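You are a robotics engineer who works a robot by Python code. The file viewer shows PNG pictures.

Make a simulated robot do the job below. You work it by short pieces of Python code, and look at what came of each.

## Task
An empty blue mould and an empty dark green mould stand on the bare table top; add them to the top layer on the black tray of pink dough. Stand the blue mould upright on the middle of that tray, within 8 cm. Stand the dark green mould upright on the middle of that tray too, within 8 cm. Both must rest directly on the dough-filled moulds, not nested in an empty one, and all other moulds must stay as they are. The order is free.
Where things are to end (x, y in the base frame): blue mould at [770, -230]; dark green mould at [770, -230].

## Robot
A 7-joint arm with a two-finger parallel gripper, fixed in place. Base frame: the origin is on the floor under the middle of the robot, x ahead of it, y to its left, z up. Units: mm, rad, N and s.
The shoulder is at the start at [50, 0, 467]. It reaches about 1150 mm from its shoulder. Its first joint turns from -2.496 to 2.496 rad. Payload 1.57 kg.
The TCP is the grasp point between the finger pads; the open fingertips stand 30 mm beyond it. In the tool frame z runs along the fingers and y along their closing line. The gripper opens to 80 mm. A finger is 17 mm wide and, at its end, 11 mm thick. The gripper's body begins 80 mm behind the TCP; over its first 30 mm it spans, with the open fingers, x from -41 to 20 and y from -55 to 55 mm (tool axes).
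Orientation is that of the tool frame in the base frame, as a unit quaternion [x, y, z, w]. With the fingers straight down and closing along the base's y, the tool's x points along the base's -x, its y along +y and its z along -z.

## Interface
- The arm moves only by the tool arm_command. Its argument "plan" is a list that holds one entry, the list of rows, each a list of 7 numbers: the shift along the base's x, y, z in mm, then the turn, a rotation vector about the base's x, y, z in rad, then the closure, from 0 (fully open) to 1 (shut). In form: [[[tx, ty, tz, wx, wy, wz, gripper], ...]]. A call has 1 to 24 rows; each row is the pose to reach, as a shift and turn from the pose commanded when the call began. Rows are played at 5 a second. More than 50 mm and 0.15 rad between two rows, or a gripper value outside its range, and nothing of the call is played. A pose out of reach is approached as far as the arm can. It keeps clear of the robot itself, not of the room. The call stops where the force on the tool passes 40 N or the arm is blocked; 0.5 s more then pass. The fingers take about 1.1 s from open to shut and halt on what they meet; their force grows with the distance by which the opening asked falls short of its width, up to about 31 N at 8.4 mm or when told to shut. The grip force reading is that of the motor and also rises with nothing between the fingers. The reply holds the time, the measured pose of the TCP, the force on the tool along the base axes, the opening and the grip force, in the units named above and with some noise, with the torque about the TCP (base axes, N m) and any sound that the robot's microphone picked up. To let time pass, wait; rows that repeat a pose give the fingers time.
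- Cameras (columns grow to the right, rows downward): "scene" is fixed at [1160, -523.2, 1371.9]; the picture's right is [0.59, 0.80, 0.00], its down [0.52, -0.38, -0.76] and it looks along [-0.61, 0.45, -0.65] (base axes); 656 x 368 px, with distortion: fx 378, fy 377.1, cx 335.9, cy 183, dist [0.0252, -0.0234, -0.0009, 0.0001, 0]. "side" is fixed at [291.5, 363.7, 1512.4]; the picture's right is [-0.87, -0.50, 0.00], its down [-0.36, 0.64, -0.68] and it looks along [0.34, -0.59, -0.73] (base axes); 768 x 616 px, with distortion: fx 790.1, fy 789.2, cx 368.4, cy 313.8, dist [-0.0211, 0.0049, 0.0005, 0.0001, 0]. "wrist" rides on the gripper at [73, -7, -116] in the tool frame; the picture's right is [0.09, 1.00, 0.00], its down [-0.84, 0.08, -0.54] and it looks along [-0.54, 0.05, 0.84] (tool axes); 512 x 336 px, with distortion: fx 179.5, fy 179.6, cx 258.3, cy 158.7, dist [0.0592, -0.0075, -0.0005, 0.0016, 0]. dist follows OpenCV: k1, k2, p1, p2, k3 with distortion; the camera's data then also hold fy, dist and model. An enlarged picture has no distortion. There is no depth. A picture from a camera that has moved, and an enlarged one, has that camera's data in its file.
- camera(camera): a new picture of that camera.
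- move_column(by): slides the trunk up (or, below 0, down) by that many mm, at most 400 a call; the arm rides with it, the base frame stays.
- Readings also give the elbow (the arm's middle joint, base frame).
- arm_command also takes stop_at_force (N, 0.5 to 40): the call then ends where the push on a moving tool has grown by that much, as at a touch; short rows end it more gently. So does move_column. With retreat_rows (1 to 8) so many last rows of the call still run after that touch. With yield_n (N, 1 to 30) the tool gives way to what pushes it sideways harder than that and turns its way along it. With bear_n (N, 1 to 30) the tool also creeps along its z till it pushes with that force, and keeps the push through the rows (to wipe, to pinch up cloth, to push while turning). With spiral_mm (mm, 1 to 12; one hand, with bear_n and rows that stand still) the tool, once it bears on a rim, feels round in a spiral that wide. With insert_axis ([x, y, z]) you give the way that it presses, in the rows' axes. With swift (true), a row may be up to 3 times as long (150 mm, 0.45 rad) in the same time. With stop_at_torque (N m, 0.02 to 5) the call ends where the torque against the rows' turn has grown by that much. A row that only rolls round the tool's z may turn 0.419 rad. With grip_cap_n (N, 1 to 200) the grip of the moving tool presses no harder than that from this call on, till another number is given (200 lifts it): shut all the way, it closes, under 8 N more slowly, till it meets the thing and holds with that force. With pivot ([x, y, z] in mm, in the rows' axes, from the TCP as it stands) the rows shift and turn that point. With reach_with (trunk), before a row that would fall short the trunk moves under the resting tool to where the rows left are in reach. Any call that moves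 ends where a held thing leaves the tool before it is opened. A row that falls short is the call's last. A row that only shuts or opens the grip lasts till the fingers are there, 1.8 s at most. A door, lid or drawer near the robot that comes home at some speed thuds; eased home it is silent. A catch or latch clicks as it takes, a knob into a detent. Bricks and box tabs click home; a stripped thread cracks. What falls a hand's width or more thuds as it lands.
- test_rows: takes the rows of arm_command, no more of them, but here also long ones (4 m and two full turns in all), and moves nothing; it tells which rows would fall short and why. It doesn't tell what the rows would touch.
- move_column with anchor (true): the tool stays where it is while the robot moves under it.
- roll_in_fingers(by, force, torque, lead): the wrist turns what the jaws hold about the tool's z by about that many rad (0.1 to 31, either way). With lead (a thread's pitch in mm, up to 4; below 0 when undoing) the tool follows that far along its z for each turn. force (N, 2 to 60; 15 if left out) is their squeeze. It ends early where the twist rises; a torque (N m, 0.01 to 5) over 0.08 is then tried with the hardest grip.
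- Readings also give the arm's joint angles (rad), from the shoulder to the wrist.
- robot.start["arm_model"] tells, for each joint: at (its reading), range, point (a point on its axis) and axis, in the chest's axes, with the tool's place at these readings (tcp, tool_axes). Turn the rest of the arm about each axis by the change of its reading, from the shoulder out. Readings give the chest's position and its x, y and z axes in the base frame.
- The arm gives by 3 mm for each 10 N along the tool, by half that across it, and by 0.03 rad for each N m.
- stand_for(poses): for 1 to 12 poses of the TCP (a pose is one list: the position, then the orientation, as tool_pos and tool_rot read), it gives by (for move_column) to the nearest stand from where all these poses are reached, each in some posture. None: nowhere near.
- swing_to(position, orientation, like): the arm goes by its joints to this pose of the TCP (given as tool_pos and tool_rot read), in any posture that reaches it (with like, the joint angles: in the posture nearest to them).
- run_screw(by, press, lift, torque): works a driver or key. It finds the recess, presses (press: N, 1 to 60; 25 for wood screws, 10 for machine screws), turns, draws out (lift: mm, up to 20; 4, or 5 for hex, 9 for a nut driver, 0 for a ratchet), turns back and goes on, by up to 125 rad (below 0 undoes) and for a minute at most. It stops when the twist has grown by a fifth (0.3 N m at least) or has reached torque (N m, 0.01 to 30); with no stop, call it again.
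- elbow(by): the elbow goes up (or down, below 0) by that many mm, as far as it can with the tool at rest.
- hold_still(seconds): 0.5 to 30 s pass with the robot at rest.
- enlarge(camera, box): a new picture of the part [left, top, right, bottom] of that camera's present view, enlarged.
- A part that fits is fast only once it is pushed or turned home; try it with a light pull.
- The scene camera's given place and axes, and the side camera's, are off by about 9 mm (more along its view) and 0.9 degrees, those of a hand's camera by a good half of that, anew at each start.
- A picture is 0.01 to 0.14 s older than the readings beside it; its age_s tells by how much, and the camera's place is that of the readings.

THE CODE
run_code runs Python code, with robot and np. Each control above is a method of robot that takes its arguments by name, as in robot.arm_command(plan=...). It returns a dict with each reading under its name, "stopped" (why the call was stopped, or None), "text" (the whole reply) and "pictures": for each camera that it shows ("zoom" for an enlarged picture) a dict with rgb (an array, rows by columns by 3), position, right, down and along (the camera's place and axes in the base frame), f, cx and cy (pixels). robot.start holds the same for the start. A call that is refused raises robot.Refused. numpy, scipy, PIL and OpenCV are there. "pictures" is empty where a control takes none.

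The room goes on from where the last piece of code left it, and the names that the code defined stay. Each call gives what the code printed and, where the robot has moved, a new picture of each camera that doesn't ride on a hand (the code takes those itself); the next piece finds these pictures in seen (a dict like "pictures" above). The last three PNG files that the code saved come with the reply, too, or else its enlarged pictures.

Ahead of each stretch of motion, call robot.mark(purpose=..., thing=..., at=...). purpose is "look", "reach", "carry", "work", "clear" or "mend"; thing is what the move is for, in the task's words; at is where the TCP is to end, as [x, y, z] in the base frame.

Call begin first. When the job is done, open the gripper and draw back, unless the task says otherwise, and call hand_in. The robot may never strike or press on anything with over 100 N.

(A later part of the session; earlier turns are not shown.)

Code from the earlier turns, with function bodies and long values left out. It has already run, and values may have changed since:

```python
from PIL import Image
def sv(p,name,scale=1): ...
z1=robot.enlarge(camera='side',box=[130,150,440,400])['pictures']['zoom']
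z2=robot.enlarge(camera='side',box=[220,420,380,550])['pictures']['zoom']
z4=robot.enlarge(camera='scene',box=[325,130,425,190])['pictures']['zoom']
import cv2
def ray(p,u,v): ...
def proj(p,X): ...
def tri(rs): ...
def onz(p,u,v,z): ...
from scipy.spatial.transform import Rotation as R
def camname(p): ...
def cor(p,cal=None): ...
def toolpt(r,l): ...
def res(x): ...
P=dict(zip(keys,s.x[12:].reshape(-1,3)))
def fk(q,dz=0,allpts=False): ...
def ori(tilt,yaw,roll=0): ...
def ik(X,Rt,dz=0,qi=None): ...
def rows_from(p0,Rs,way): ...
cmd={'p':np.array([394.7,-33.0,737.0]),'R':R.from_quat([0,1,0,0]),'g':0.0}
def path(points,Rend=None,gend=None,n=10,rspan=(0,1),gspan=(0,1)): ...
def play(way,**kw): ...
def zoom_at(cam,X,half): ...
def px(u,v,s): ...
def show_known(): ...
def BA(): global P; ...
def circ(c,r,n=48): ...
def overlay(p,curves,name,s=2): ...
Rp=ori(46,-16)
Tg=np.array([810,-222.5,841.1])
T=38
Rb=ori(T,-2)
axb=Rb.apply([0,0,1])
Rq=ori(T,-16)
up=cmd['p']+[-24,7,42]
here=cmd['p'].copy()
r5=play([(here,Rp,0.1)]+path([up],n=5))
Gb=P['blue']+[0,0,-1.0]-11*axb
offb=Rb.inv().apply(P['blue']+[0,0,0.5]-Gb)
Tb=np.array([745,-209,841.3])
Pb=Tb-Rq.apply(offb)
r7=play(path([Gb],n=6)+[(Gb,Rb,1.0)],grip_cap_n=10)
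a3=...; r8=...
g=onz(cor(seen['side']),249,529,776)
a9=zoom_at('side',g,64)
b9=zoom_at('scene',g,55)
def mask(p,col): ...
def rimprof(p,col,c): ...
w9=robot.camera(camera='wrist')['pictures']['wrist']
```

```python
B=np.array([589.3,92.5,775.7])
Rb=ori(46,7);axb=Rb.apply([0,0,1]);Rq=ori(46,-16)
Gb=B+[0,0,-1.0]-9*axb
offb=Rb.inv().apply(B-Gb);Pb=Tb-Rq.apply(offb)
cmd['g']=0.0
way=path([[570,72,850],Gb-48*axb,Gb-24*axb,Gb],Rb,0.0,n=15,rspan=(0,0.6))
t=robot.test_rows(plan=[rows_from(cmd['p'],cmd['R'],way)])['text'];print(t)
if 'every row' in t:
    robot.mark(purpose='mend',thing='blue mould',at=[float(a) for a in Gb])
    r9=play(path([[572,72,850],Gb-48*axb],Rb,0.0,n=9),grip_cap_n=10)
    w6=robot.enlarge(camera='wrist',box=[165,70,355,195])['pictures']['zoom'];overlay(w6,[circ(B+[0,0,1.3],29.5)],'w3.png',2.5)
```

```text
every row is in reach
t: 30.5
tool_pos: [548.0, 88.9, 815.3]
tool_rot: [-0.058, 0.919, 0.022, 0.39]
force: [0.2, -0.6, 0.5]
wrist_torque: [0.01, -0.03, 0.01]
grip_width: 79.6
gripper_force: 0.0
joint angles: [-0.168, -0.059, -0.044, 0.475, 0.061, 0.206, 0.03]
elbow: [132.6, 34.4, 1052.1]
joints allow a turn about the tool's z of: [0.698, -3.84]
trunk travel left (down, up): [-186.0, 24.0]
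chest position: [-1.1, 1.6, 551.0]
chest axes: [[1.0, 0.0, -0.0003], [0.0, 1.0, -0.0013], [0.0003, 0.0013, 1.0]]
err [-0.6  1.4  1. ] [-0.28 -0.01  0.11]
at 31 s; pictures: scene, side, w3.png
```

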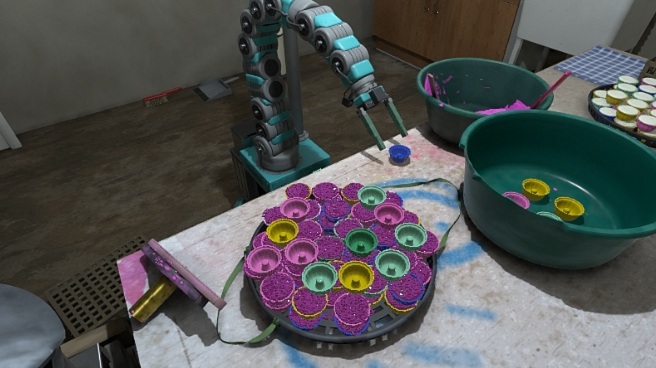

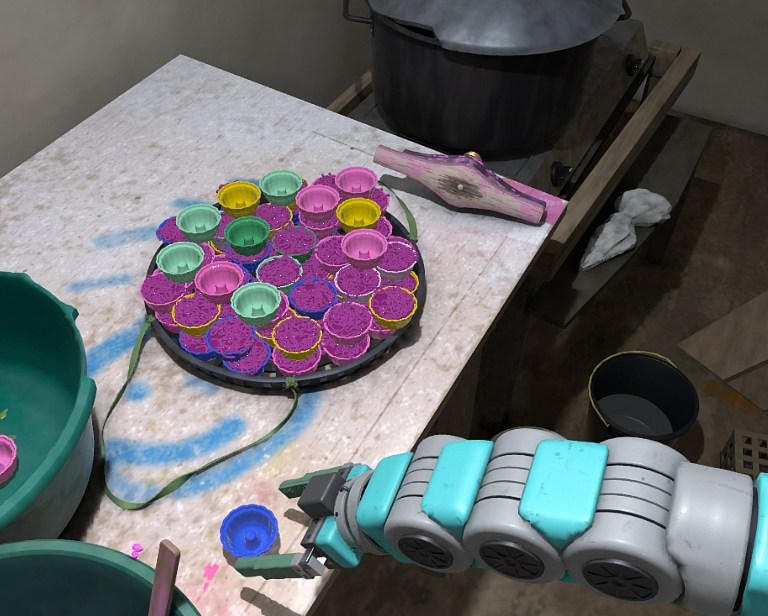

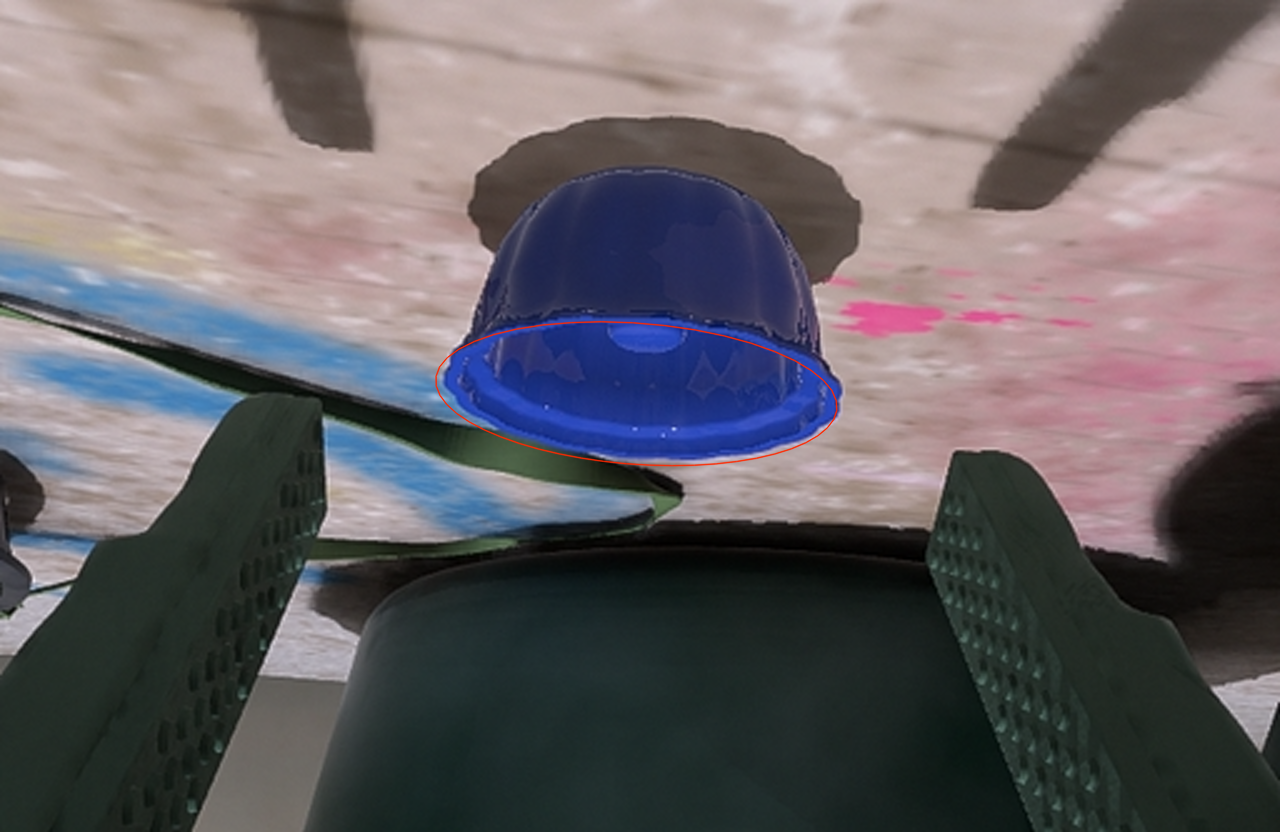

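```python
robot.mark(purpose='mend',thing='blue mould',at=[float(a) for a in Gb])
r10=play(path([Gb],n=7)+[(Gb,Rb,1.0)],grip_cap_n=10)
e=robot.enlarge(camera='wrist',box=[165,80,355,205]);w10=e['pictures']['zoom'];print(e['text']);sv(w10,'w2.png',2.5)
a10=zoom_at('side',B+[-15,10,10],75);overlay(a10,[circ(B,29.5)],'a2.png',1.5)
b10=zoom_at('scene',B+[-15,10,10],55);overlay(b10,[circ(B,29.5)],'b2.png',2)
```

```text
t: 34.1
tool_pos: [581.8, 91.3, 782.5]
tool_rot: [-0.057, 0.919, 0.024, 0.39]
force: [0.1, -0.3, 2.2]
wrist_torque: [0.01, -0.02, -0.02]
grip_width: 56.1
gripper_force: 8.0
joint angles: [-0.164, -0.028, -0.04, 0.48, 0.061, 0.169, 0.028]
elbow: [174.1, 39.1, 1037.7]
joints allow a turn about the tool's z of: [2.094, -3.84]
trunk travel left (down, up): [-186.0, 24.0]
chest position: [-0.9, 1.6, 551.1]
chest axes: [[1.0, 0.0, -0.0005], [0.0, 1.0, -0.0012], [0.0005, 0.0012, 1.0]]
err [-1.07 -0.41  1.55] [-0.02  0.01  0.09]
2.69 times; it has an f, cx and cy of its own
at 34 s; pictures: scene, side, w2.png, a2.png, b2.png
```

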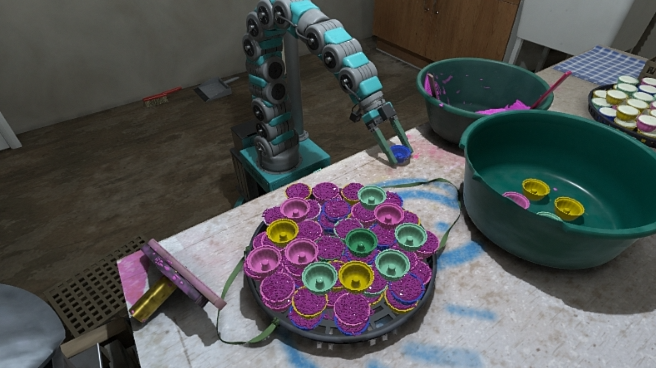

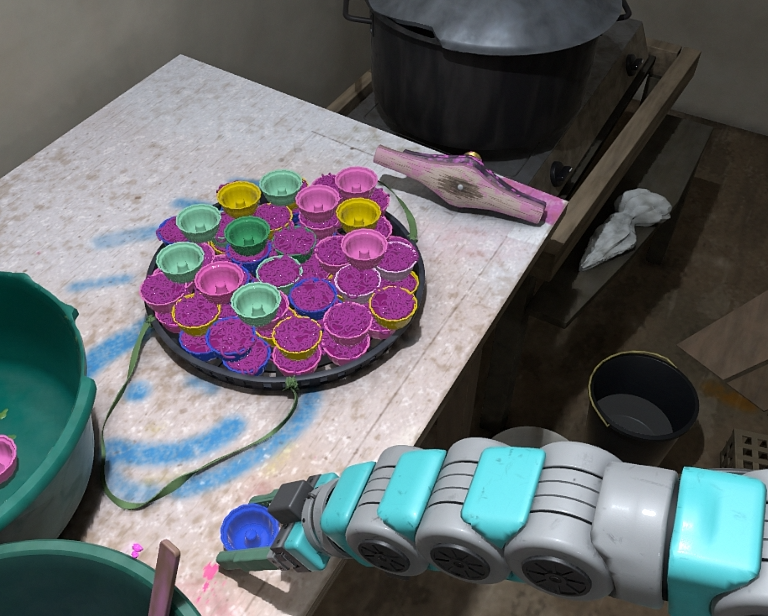

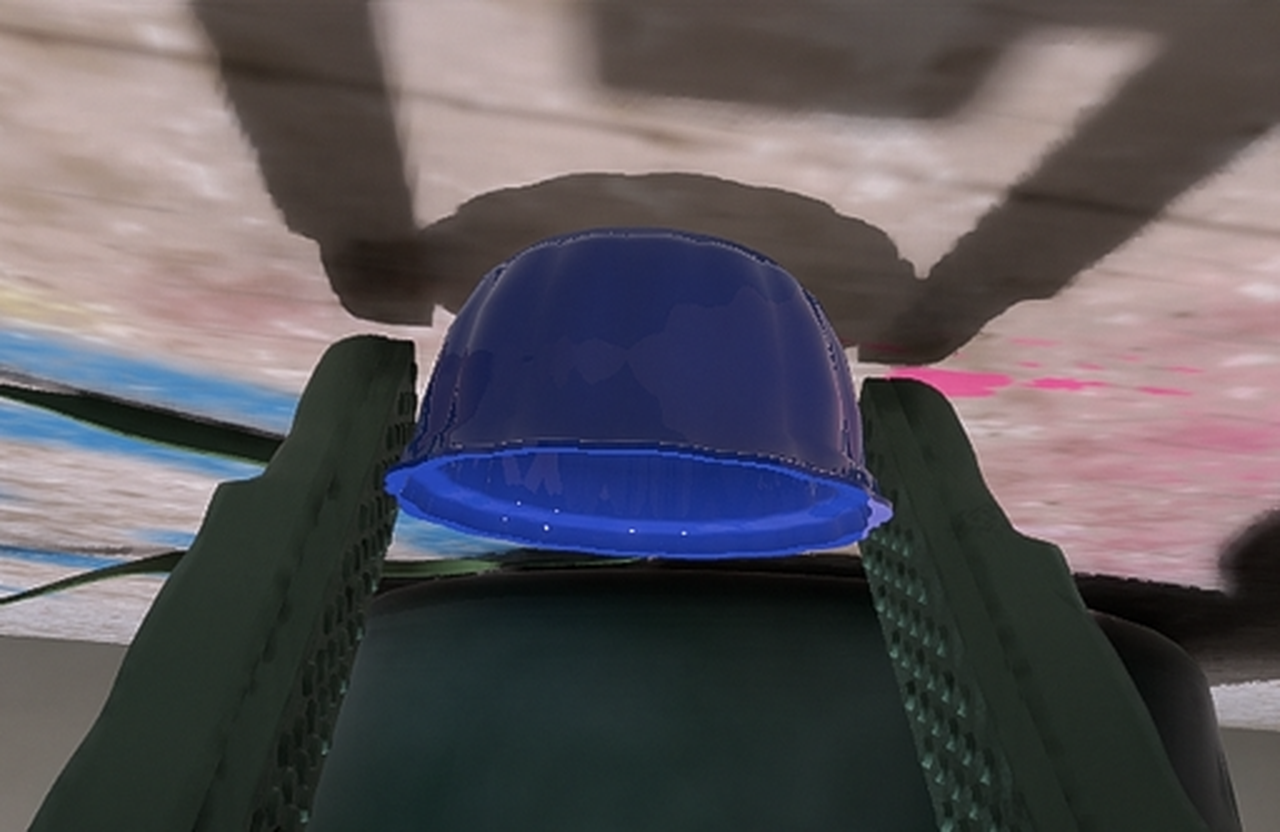

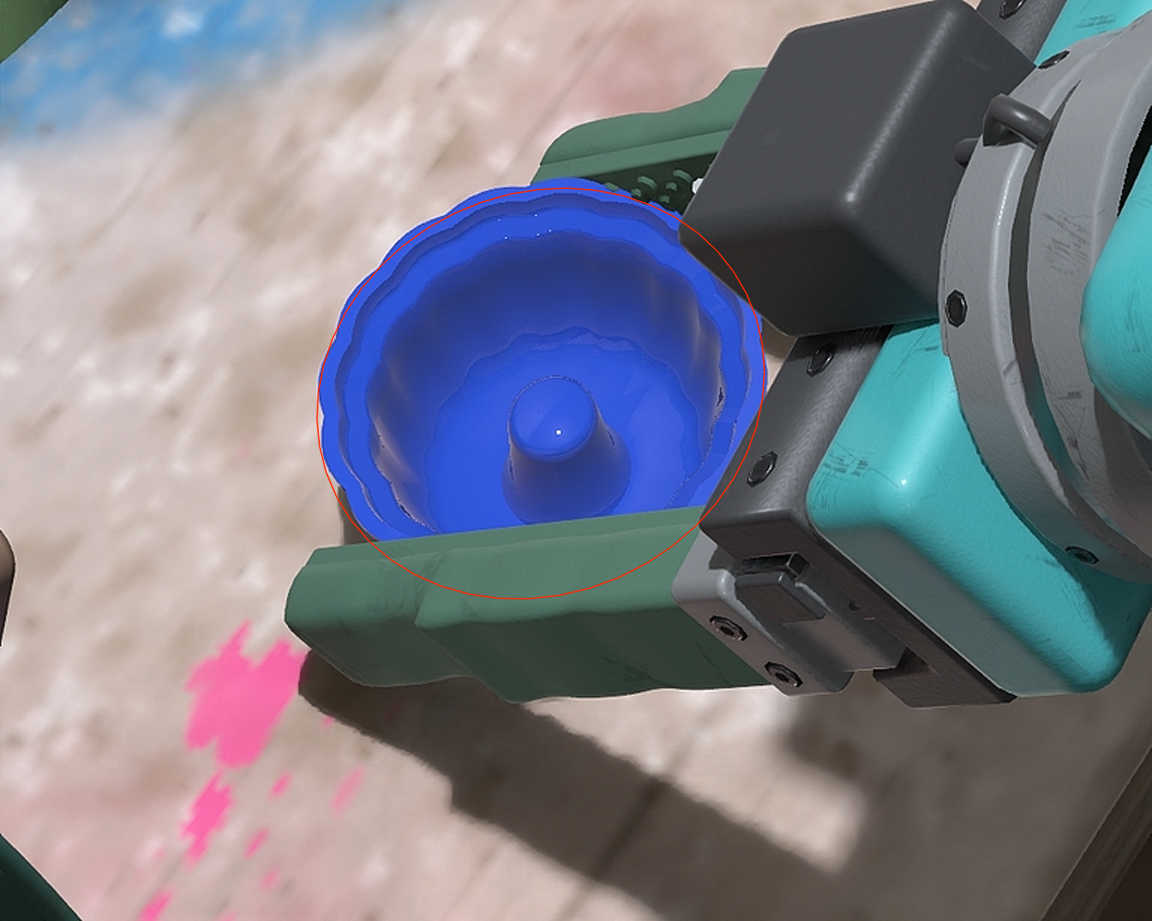

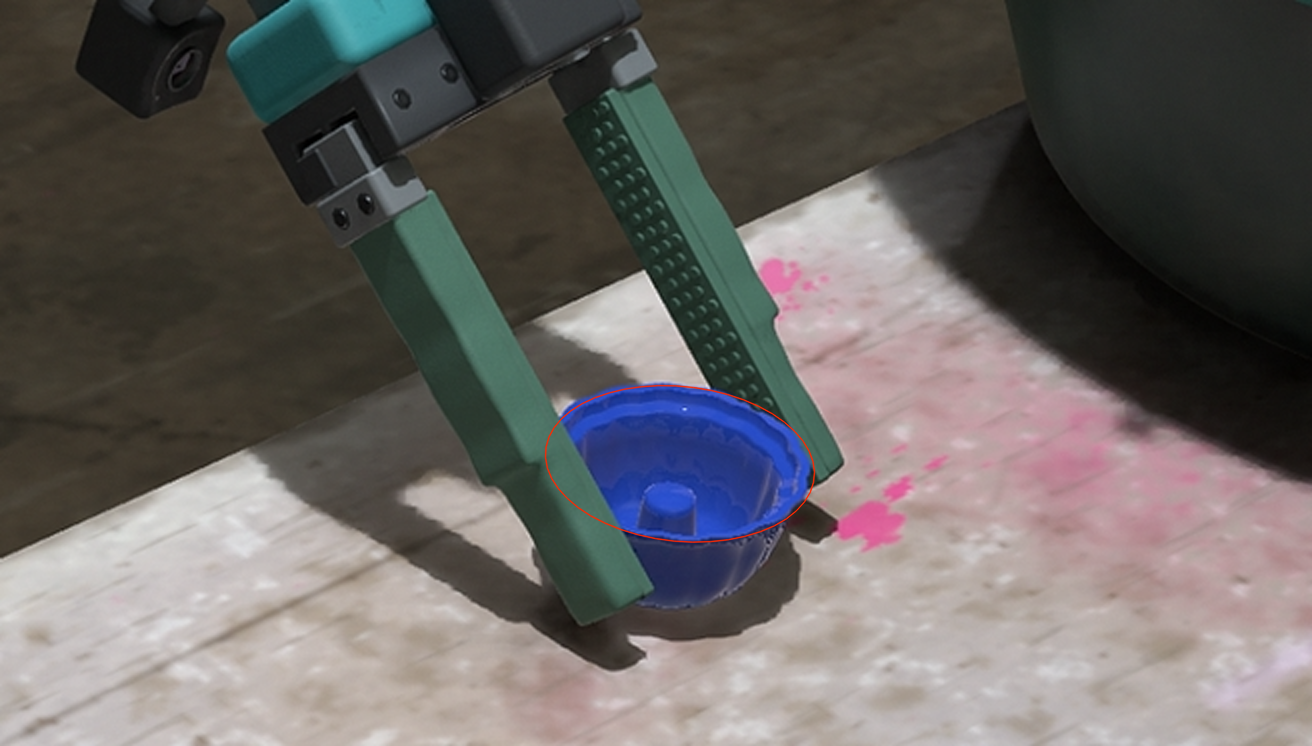

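```python
robot.mark(purpose='carry',thing='blue mould',at=[float(a) for a in Pb])
r11=play(path([Gb+[0,-1,22]],n=5))
def cen(p):
    m=mask(p,'blue') if True else None
    im=p['rgb'].astype(int);m=((im[...,2]>im[...,0]+15)&(im[...,2]>im[...,1]+15)&(im[...,1]<130)).astype(np.uint8)
    n,l,st,c=cv2.connectedComponentsWithStats(m);i=1+np.argmax(st[1:,4]);return st[i],c[i]
print(cen(w10))
for i in range(3):
    w11=robot.enlarge(camera='wrist',box=[165,80,355,205])['pictures']['zoom'];print(cen(w11))
sv(w11,'w2.png',2.5)
a11=zoom_at('side',B+[-15,10,30],75);overlay(a11,[circ(toolpt(r11,offb),29.5)],'a2.png',1.5)
```

```text
t: 35.4
tool_pos: [581.2, 91.8, 803.4]
tool_rot: [-0.057, 0.919, 0.024, 0.389]
force: [0.5, -0.2, -1.0]
wrist_torque: [0.01, -0.01, 0.02]
grip_width: 56.1
gripper_force: 7.6
joint angles: [-0.159, -0.03, -0.038, 0.461, 0.059, 0.195, 0.026]
elbow: [168.5, 37.8, 1044.6]
joints allow a turn about the tool's z of: [1.92, -3.84]
trunk travel left (down, up): [-186.0, 24.0]
chest position: [-0.9, 1.6, 551.0]
chest axes: [[1.0, 0.0, -0.0006], [0.0, 1.0, -0.0013], [0.0006, 0.0013, 1.0]]
err [-1.67  1.09  0.45] [-0.03  0.11  0.09]
(array([  153,    91,   205,   134, 20542], dtype=int32), array([254.87, 164.  ]))
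(array([  153,    92,   205,   133, 20294], dtype=int32), array([255.69, 164.02]))
(array([  153,    91,   205,   134, 20280], dtype=int32), array([255.73, 164.03]))
(array([  153,    91,   205,   134, 20415], dtype=int32), array([255.96, 163.87]))
at 35 s; pictures: scene, side, w2.png, a2.png
```

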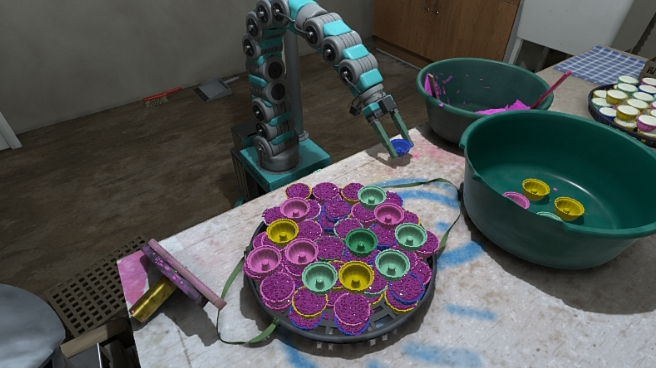

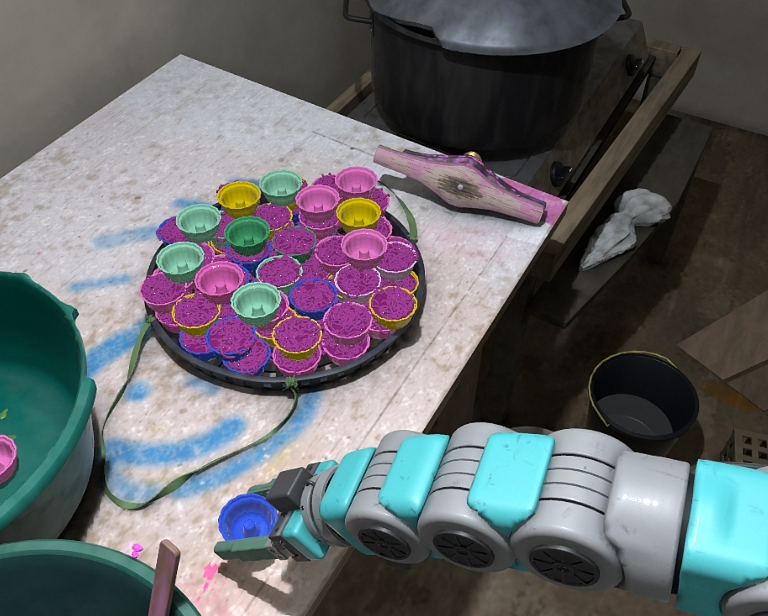

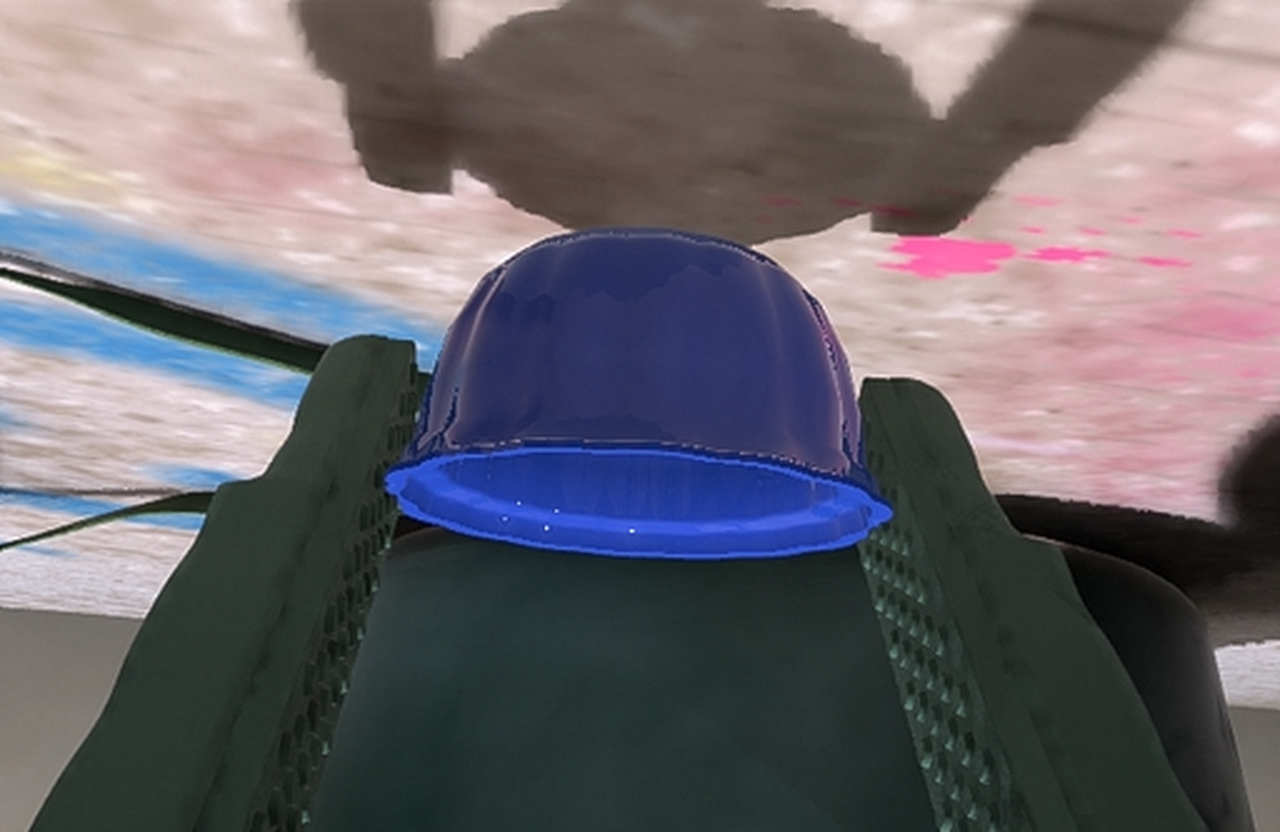

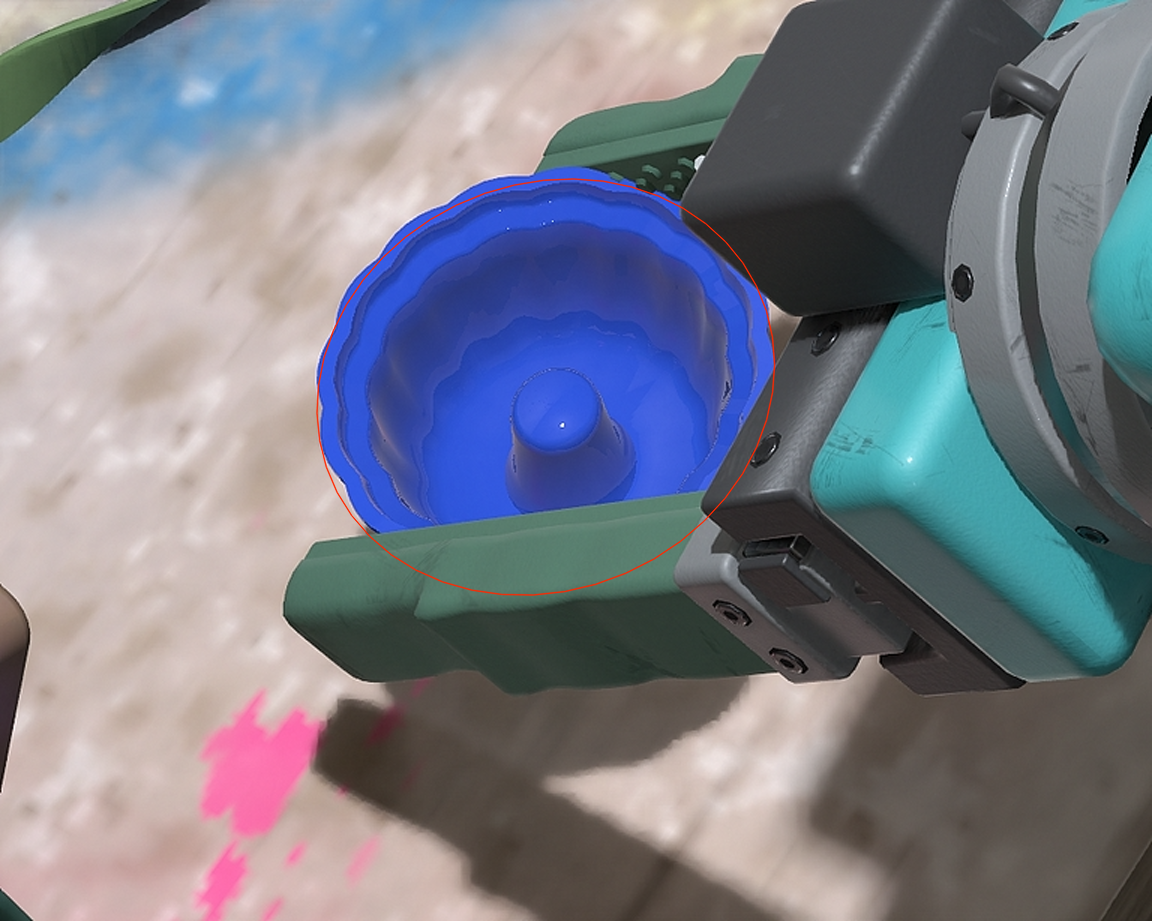

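```python
cmd['p']=cmd['p']+[-1.1,0.5,1.0]
offb=Rb.inv().apply(B-(Gb+[-1.1,0,1.0]));offb[1]=0;Pb=Tb-Rq.apply(offb);print(offb,Pb)
way=path([[586,35,848],[618,-90,882],[675,-178,885],Pb+[0,0,26]],Rq,None,n=22,rspan=(0.05,0.85))
t=robot.test_rows(plan=[rows_from(cmd['p'],cmd['R'],way)])['text'];print(t)
if 'every row' in t:
    robot.mark(purpose='carry',thing='blue mould',at=[float(a) for a in Pb])
    r12=play(way)
    c=toolpt(r12,offb);print(c)
    w3=robot.enlarge(camera='wrist',box=[150,70,370,215])['pictures']['zoom'];overlay(w3,[circ(c,29.5)],'w3.png',2.5)
    a3=zoom_at('side',Tb,85);overlay(a3,[circ(c,29.5)],'a3.png',1.5)
    b3=zoom_at('scene',Tb+[0,0,10],75);overlay(b3,[circ(c,29.5)],'b3.png',2)
```

```text
[-0.76  0.    9.79] [ 737.73 -206.91  847.55]
every row is in reach
t: 40.3
tool_pos: [738.3, -206.3, 871.4]
tool_rot: [0.129, 0.912, -0.055, 0.386]
force: [0.5, 0.2, 0.3]
wrist_torque: [-0.01, 0.01, 0.02]
grip_width: 56.1
gripper_force: 8.1
joint angles: [0.213, 0.157, 0.049, 0.202, -0.087, 0.351, -0.003]
elbow: [334.8, -89.8, 1020.8]
joints allow a turn about the tool's z of: [2.967, -2.967]
trunk travel left (down, up): [-186.0, 24.0]
chest position: [0.8, -1.6, 550.5]
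chest axes: [[1.0, 0.0, -0.0018], [0.0, 1.0, -0.0002], [0.0018, 0.0002, 1.0]]
err [ 0.57  0.61 -2.15] [-0.01  0.12 -0.12]
[ 745.56 -208.4   865.13]
at 40 s; pictures: scene, side, w3.png, a3.png, b3.png
```

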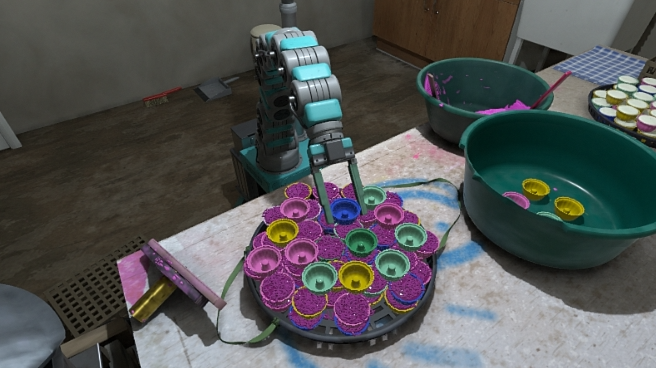

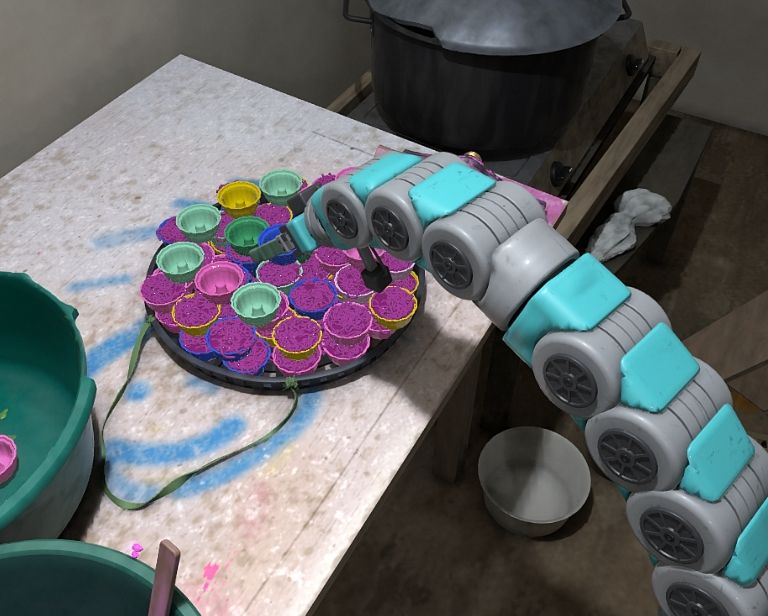

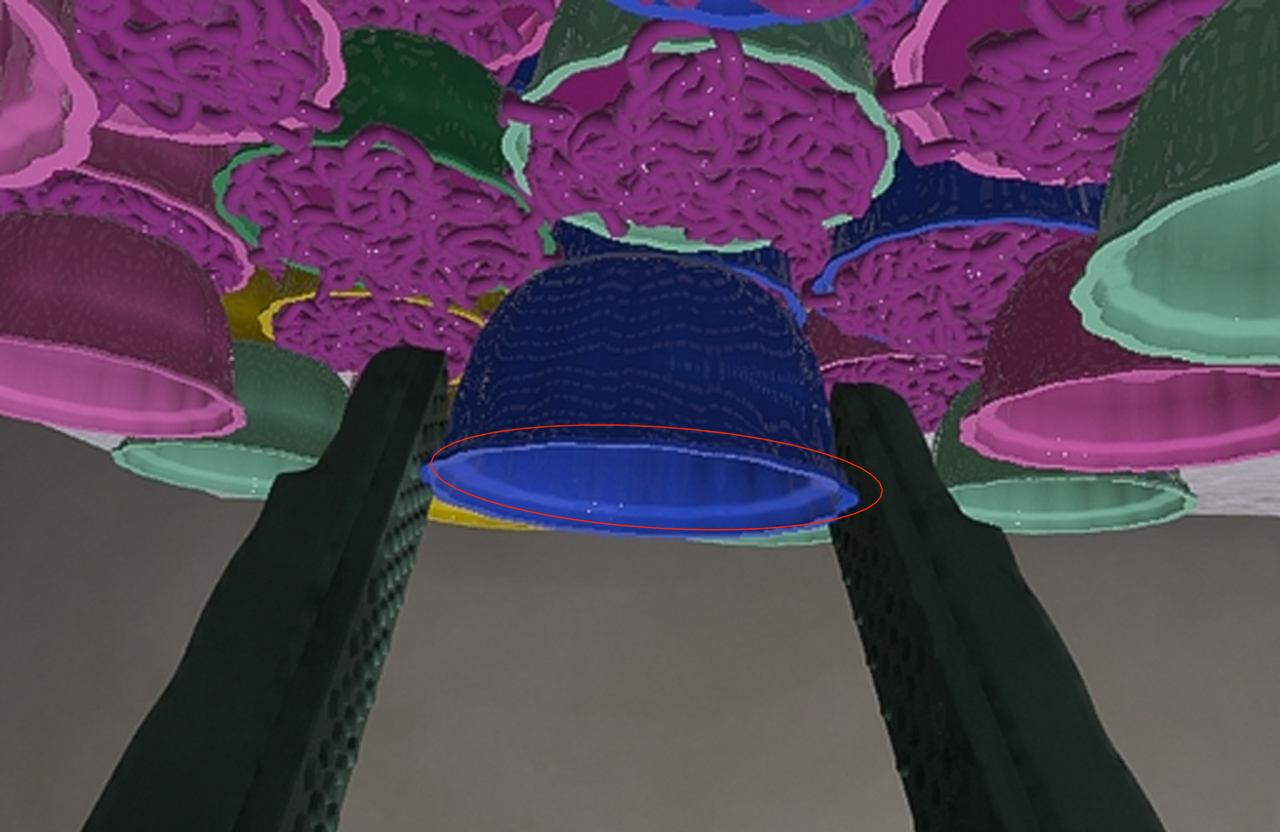

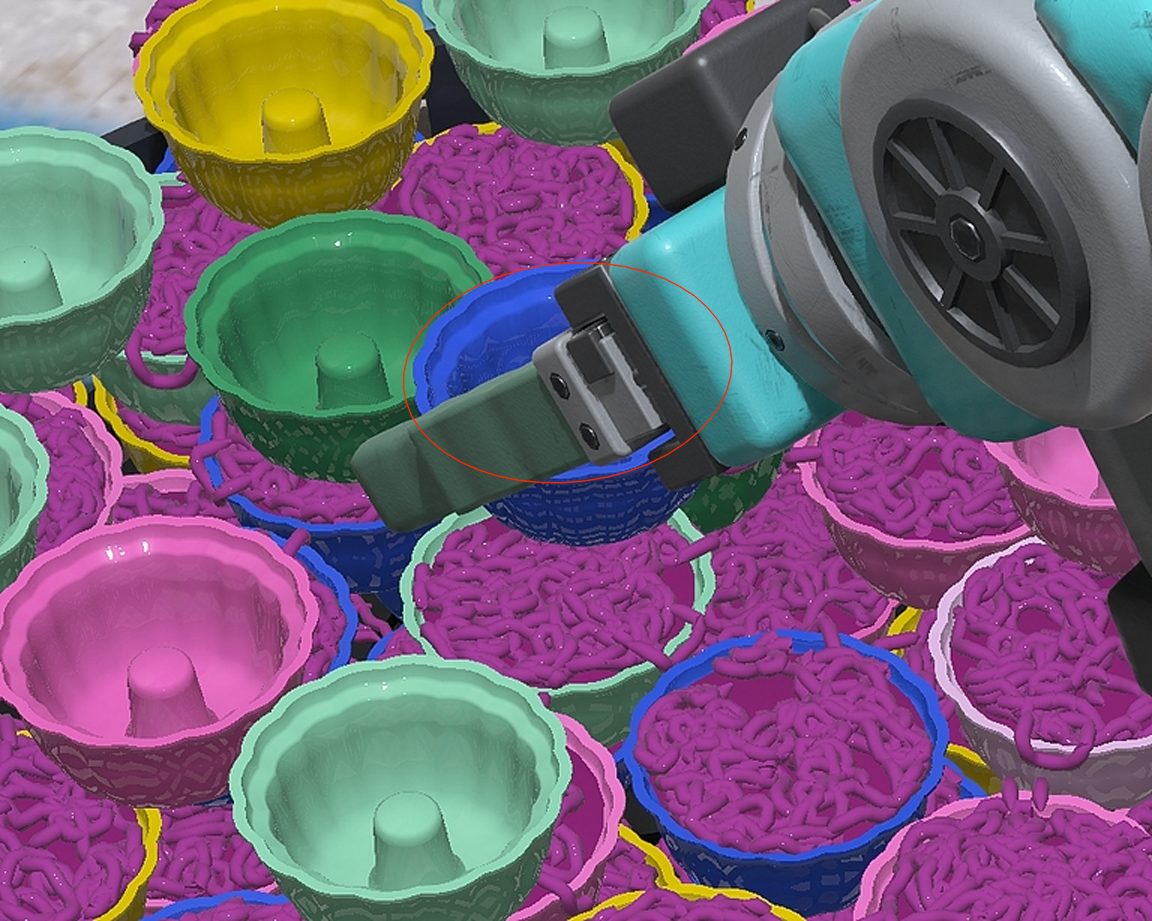

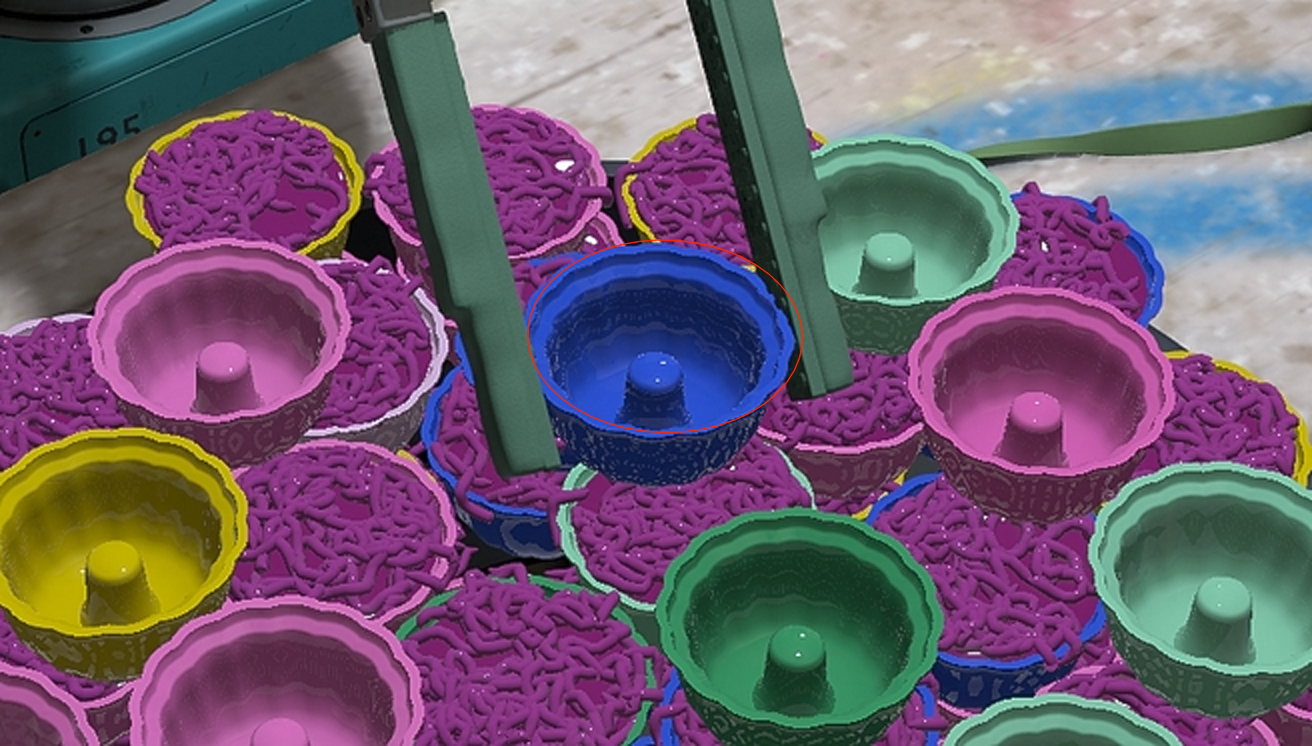

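```python
cmd['p']=cmd['p']+[0,0,-1.5]
Pb2=Pb+[0.7,1.2,0]
robot.mark(purpose='carry',thing='blue mould',at=[float(a) for a in Pb2])
r13=play([(Pb2+[0,0,h],Rq,1.0) for h in (20,15,10.5,7,4.5,2.5,1,-0.5,-2,-3)],stop_at_force=2.5)
c=toolpt(r13,offb);print(c)
w3=robot.enlarge(camera='wrist',box=[150,70,370,215])['pictures']['zoom'];overlay(w3,[circ(c,29.5)],'w3.png',2.5)
a3=zoom_at('side',Tb,85);overlay(a3,[circ(c,29.5)],'a3.png',1.5)
b3=zoom_at('scene',Tb+[0,0,10],75);overlay(b3,[circ(c,29.5)],'b3.png',2)
```

```text
t: 42.8
tool_pos: [738.6, -206.4, 850.0]
tool_rot: [0.129, 0.912, -0.055, 0.386]
force: [0.1, 0.2, 0.4]
wrist_torque: [-0.02, -0.04, -0.02]
grip_width: 56.1
gripper_force: 8.1
joint angles: [0.216, 0.15, 0.047, 0.232, -0.091, 0.319, 0.007]
elbow: [329.2, -87.9, 1013.2]
joints allow a turn about the tool's z of: [3.142, -2.967]
trunk travel left (down, up): [-186.0, 24.0]
chest position: [0.8, -1.6, 550.5]
chest axes: [[1.0, 0.0, -0.0018], [0.0, 1.0, -0.0002], [0.0018, 0.0002, 1.0]]
stopped in row 10: the force on the tool changed by as much as was asked; the commanded pose now lies on the row's line, as far along as the tool got
err [ 0.17 -0.69  5.45] [-0.01  0.12 -0.12]
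[ 745.86 -208.5   843.73]
at 43 s; pictures: scene, side, w3.png, a3.png, b3.png
```

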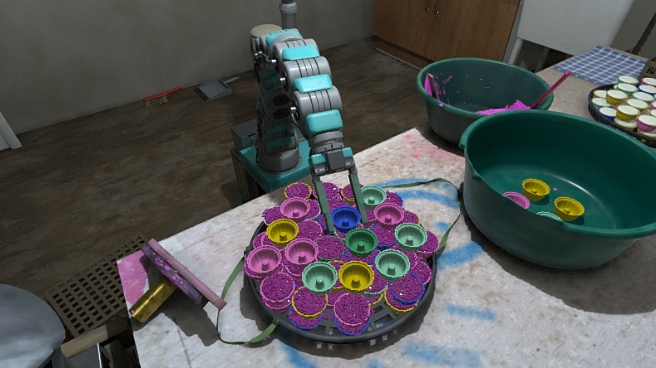

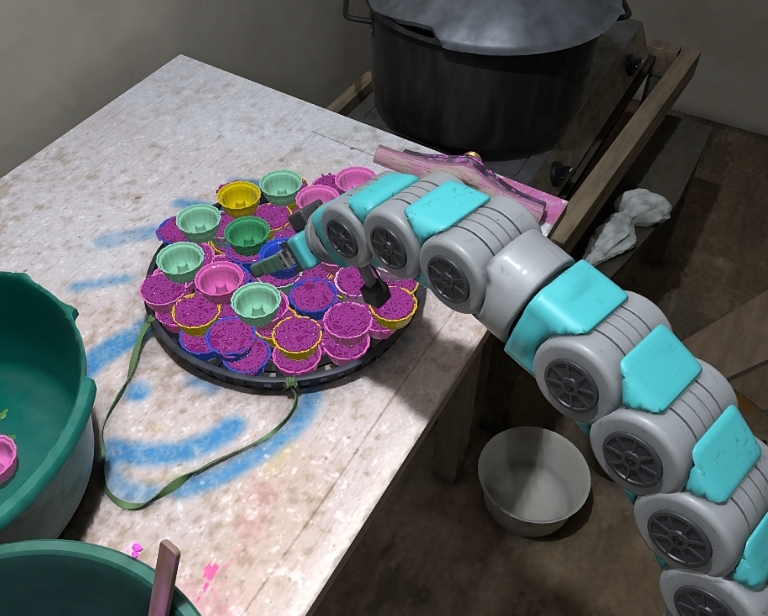

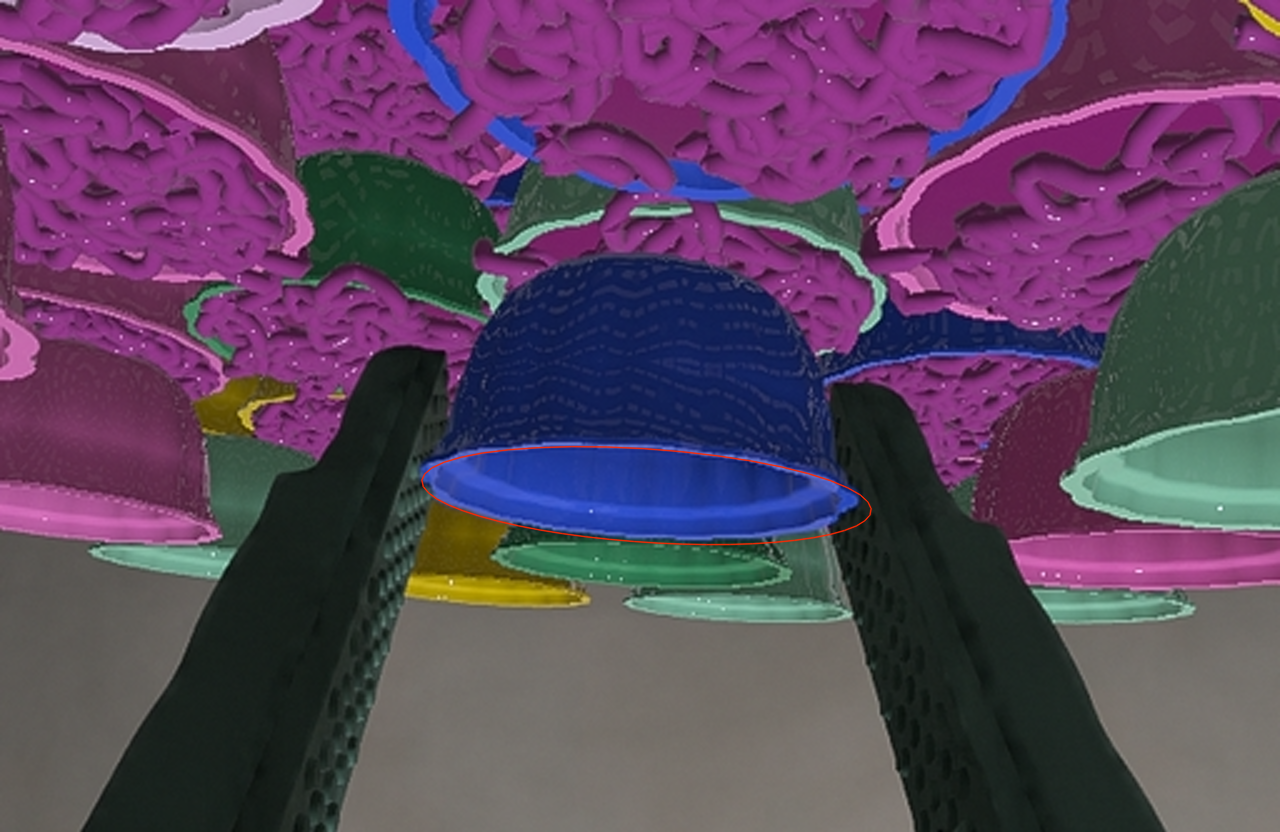

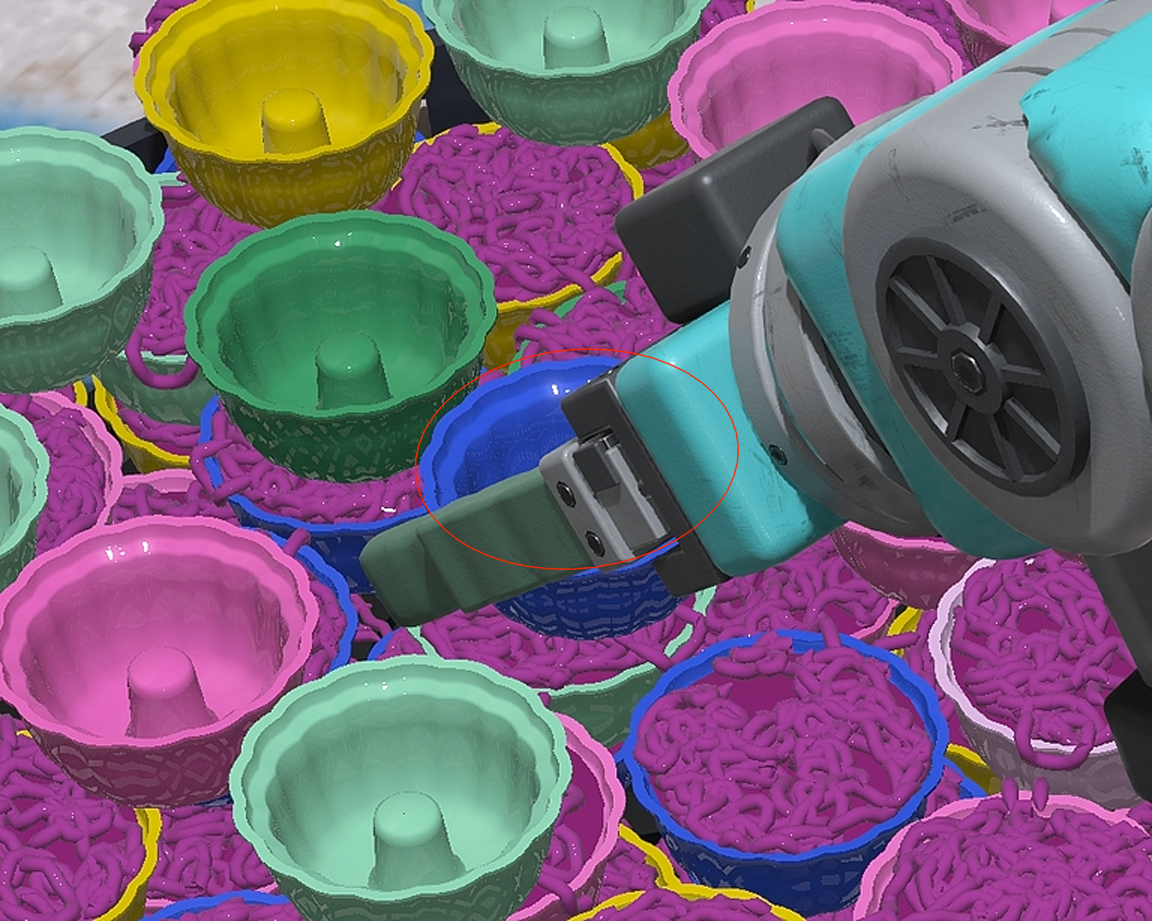

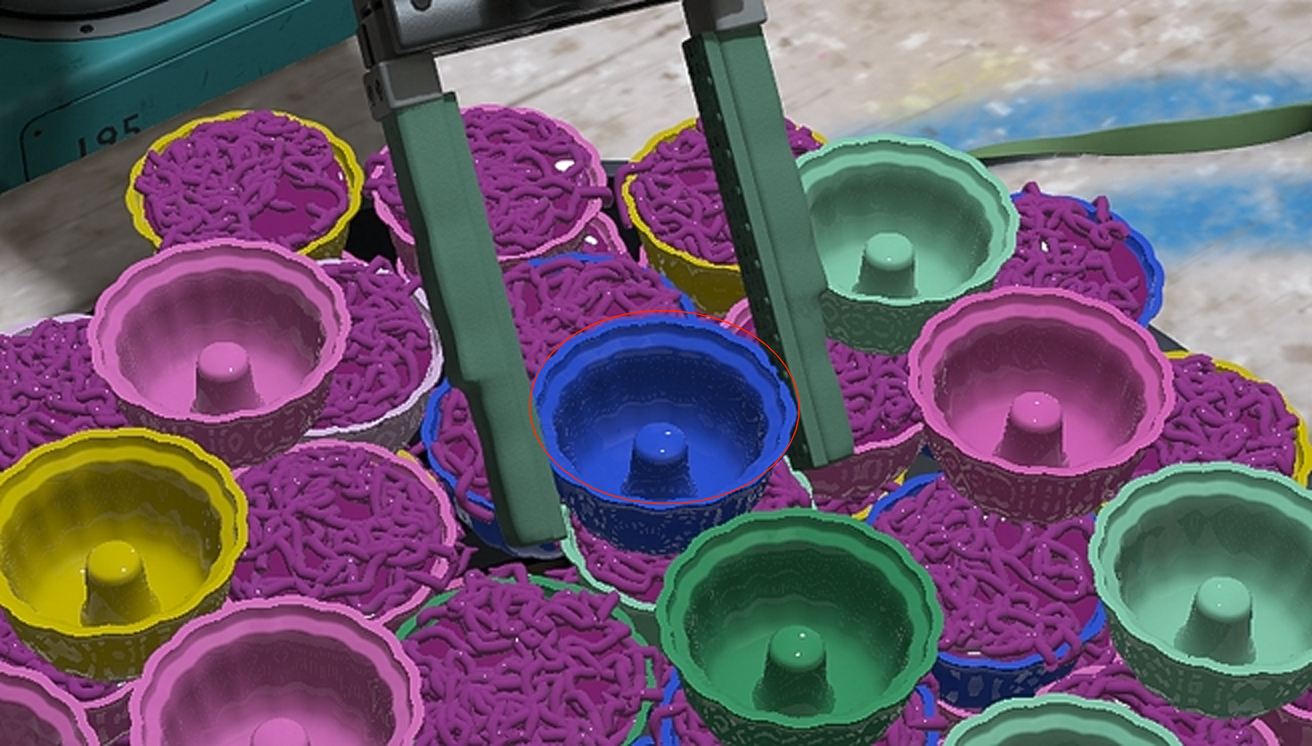

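```python
here=cmd['p'].copy();end=np.array([620,-165,955.0])
cmd['g']=0.15
way=[(here,Rq,0.15)]+path([here+[-14,4,42],end],None,0.0,n=11,gspan=(0.3,0.7))
t=robot.test_rows(plan=[rows_from(cmd['p'],cmd['R'],way)])['text'];print(t)
if 'every row' in t:
    robot.mark(purpose='clear',thing='blue mould',at=[float(a) for a in end])
    r14=play(way)
    cs=[circ([809.5,-221.5,841.2],29.5),circ([745.9,-208.5,841.2],29.5)]+[circ(P[k],29.5) for k in P if k.startswith('e_')]
    a6=zoom_at('side',[775,-215,830],100);overlay(a6,cs,'a3.png',1.5)
    b6=zoom_at('scene',[775,-215,835],90);overlay(b6,cs,'b3.png',2)
    zf=robot.enlarge(camera='side',box=[130,150,440,400])['pictures']['zoom']
    d=np.abs(zf['rgb'].astype(int)-z1['rgb'].astype(int)).clip(0,85).astype(np.uint8)*3
    Image.fromarray(np.hstack([zf['rgb'],d])).save('diff.png')
```

```text
every row is in reach
t: 46.1
tool_pos: [620.2, -163.4, 953.8]
tool_rot: [0.128, 0.911, -0.055, 0.388]
force: [0.0, -0.2, 0.3]
wrist_torque: [0.02, 0.03, -0.04]
grip_width: 79.7
gripper_force: 0.1
joint angles: [0.213, 0.054, 0.031, 0.25, -0.091, 0.391, 0.028]
elbow: [215.8, -55.5, 1076.9]
joints allow a turn about the tool's z of: [3.142, -3.142]
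trunk travel left (down, up): [-186.0, 24.0]
chest position: [0.4, -1.4, 550.5]
chest axes: [[1.0, 0.0, -0.001], [0.0, 1.0, -0.0005], [0.001, 0.0005, 1.0]]
err [ 0.2  1.6 -1.2] [-0.09 -0.13 -0.02]
at 46 s; pictures: scene, side, a3.png, b3.png, diff.png
```

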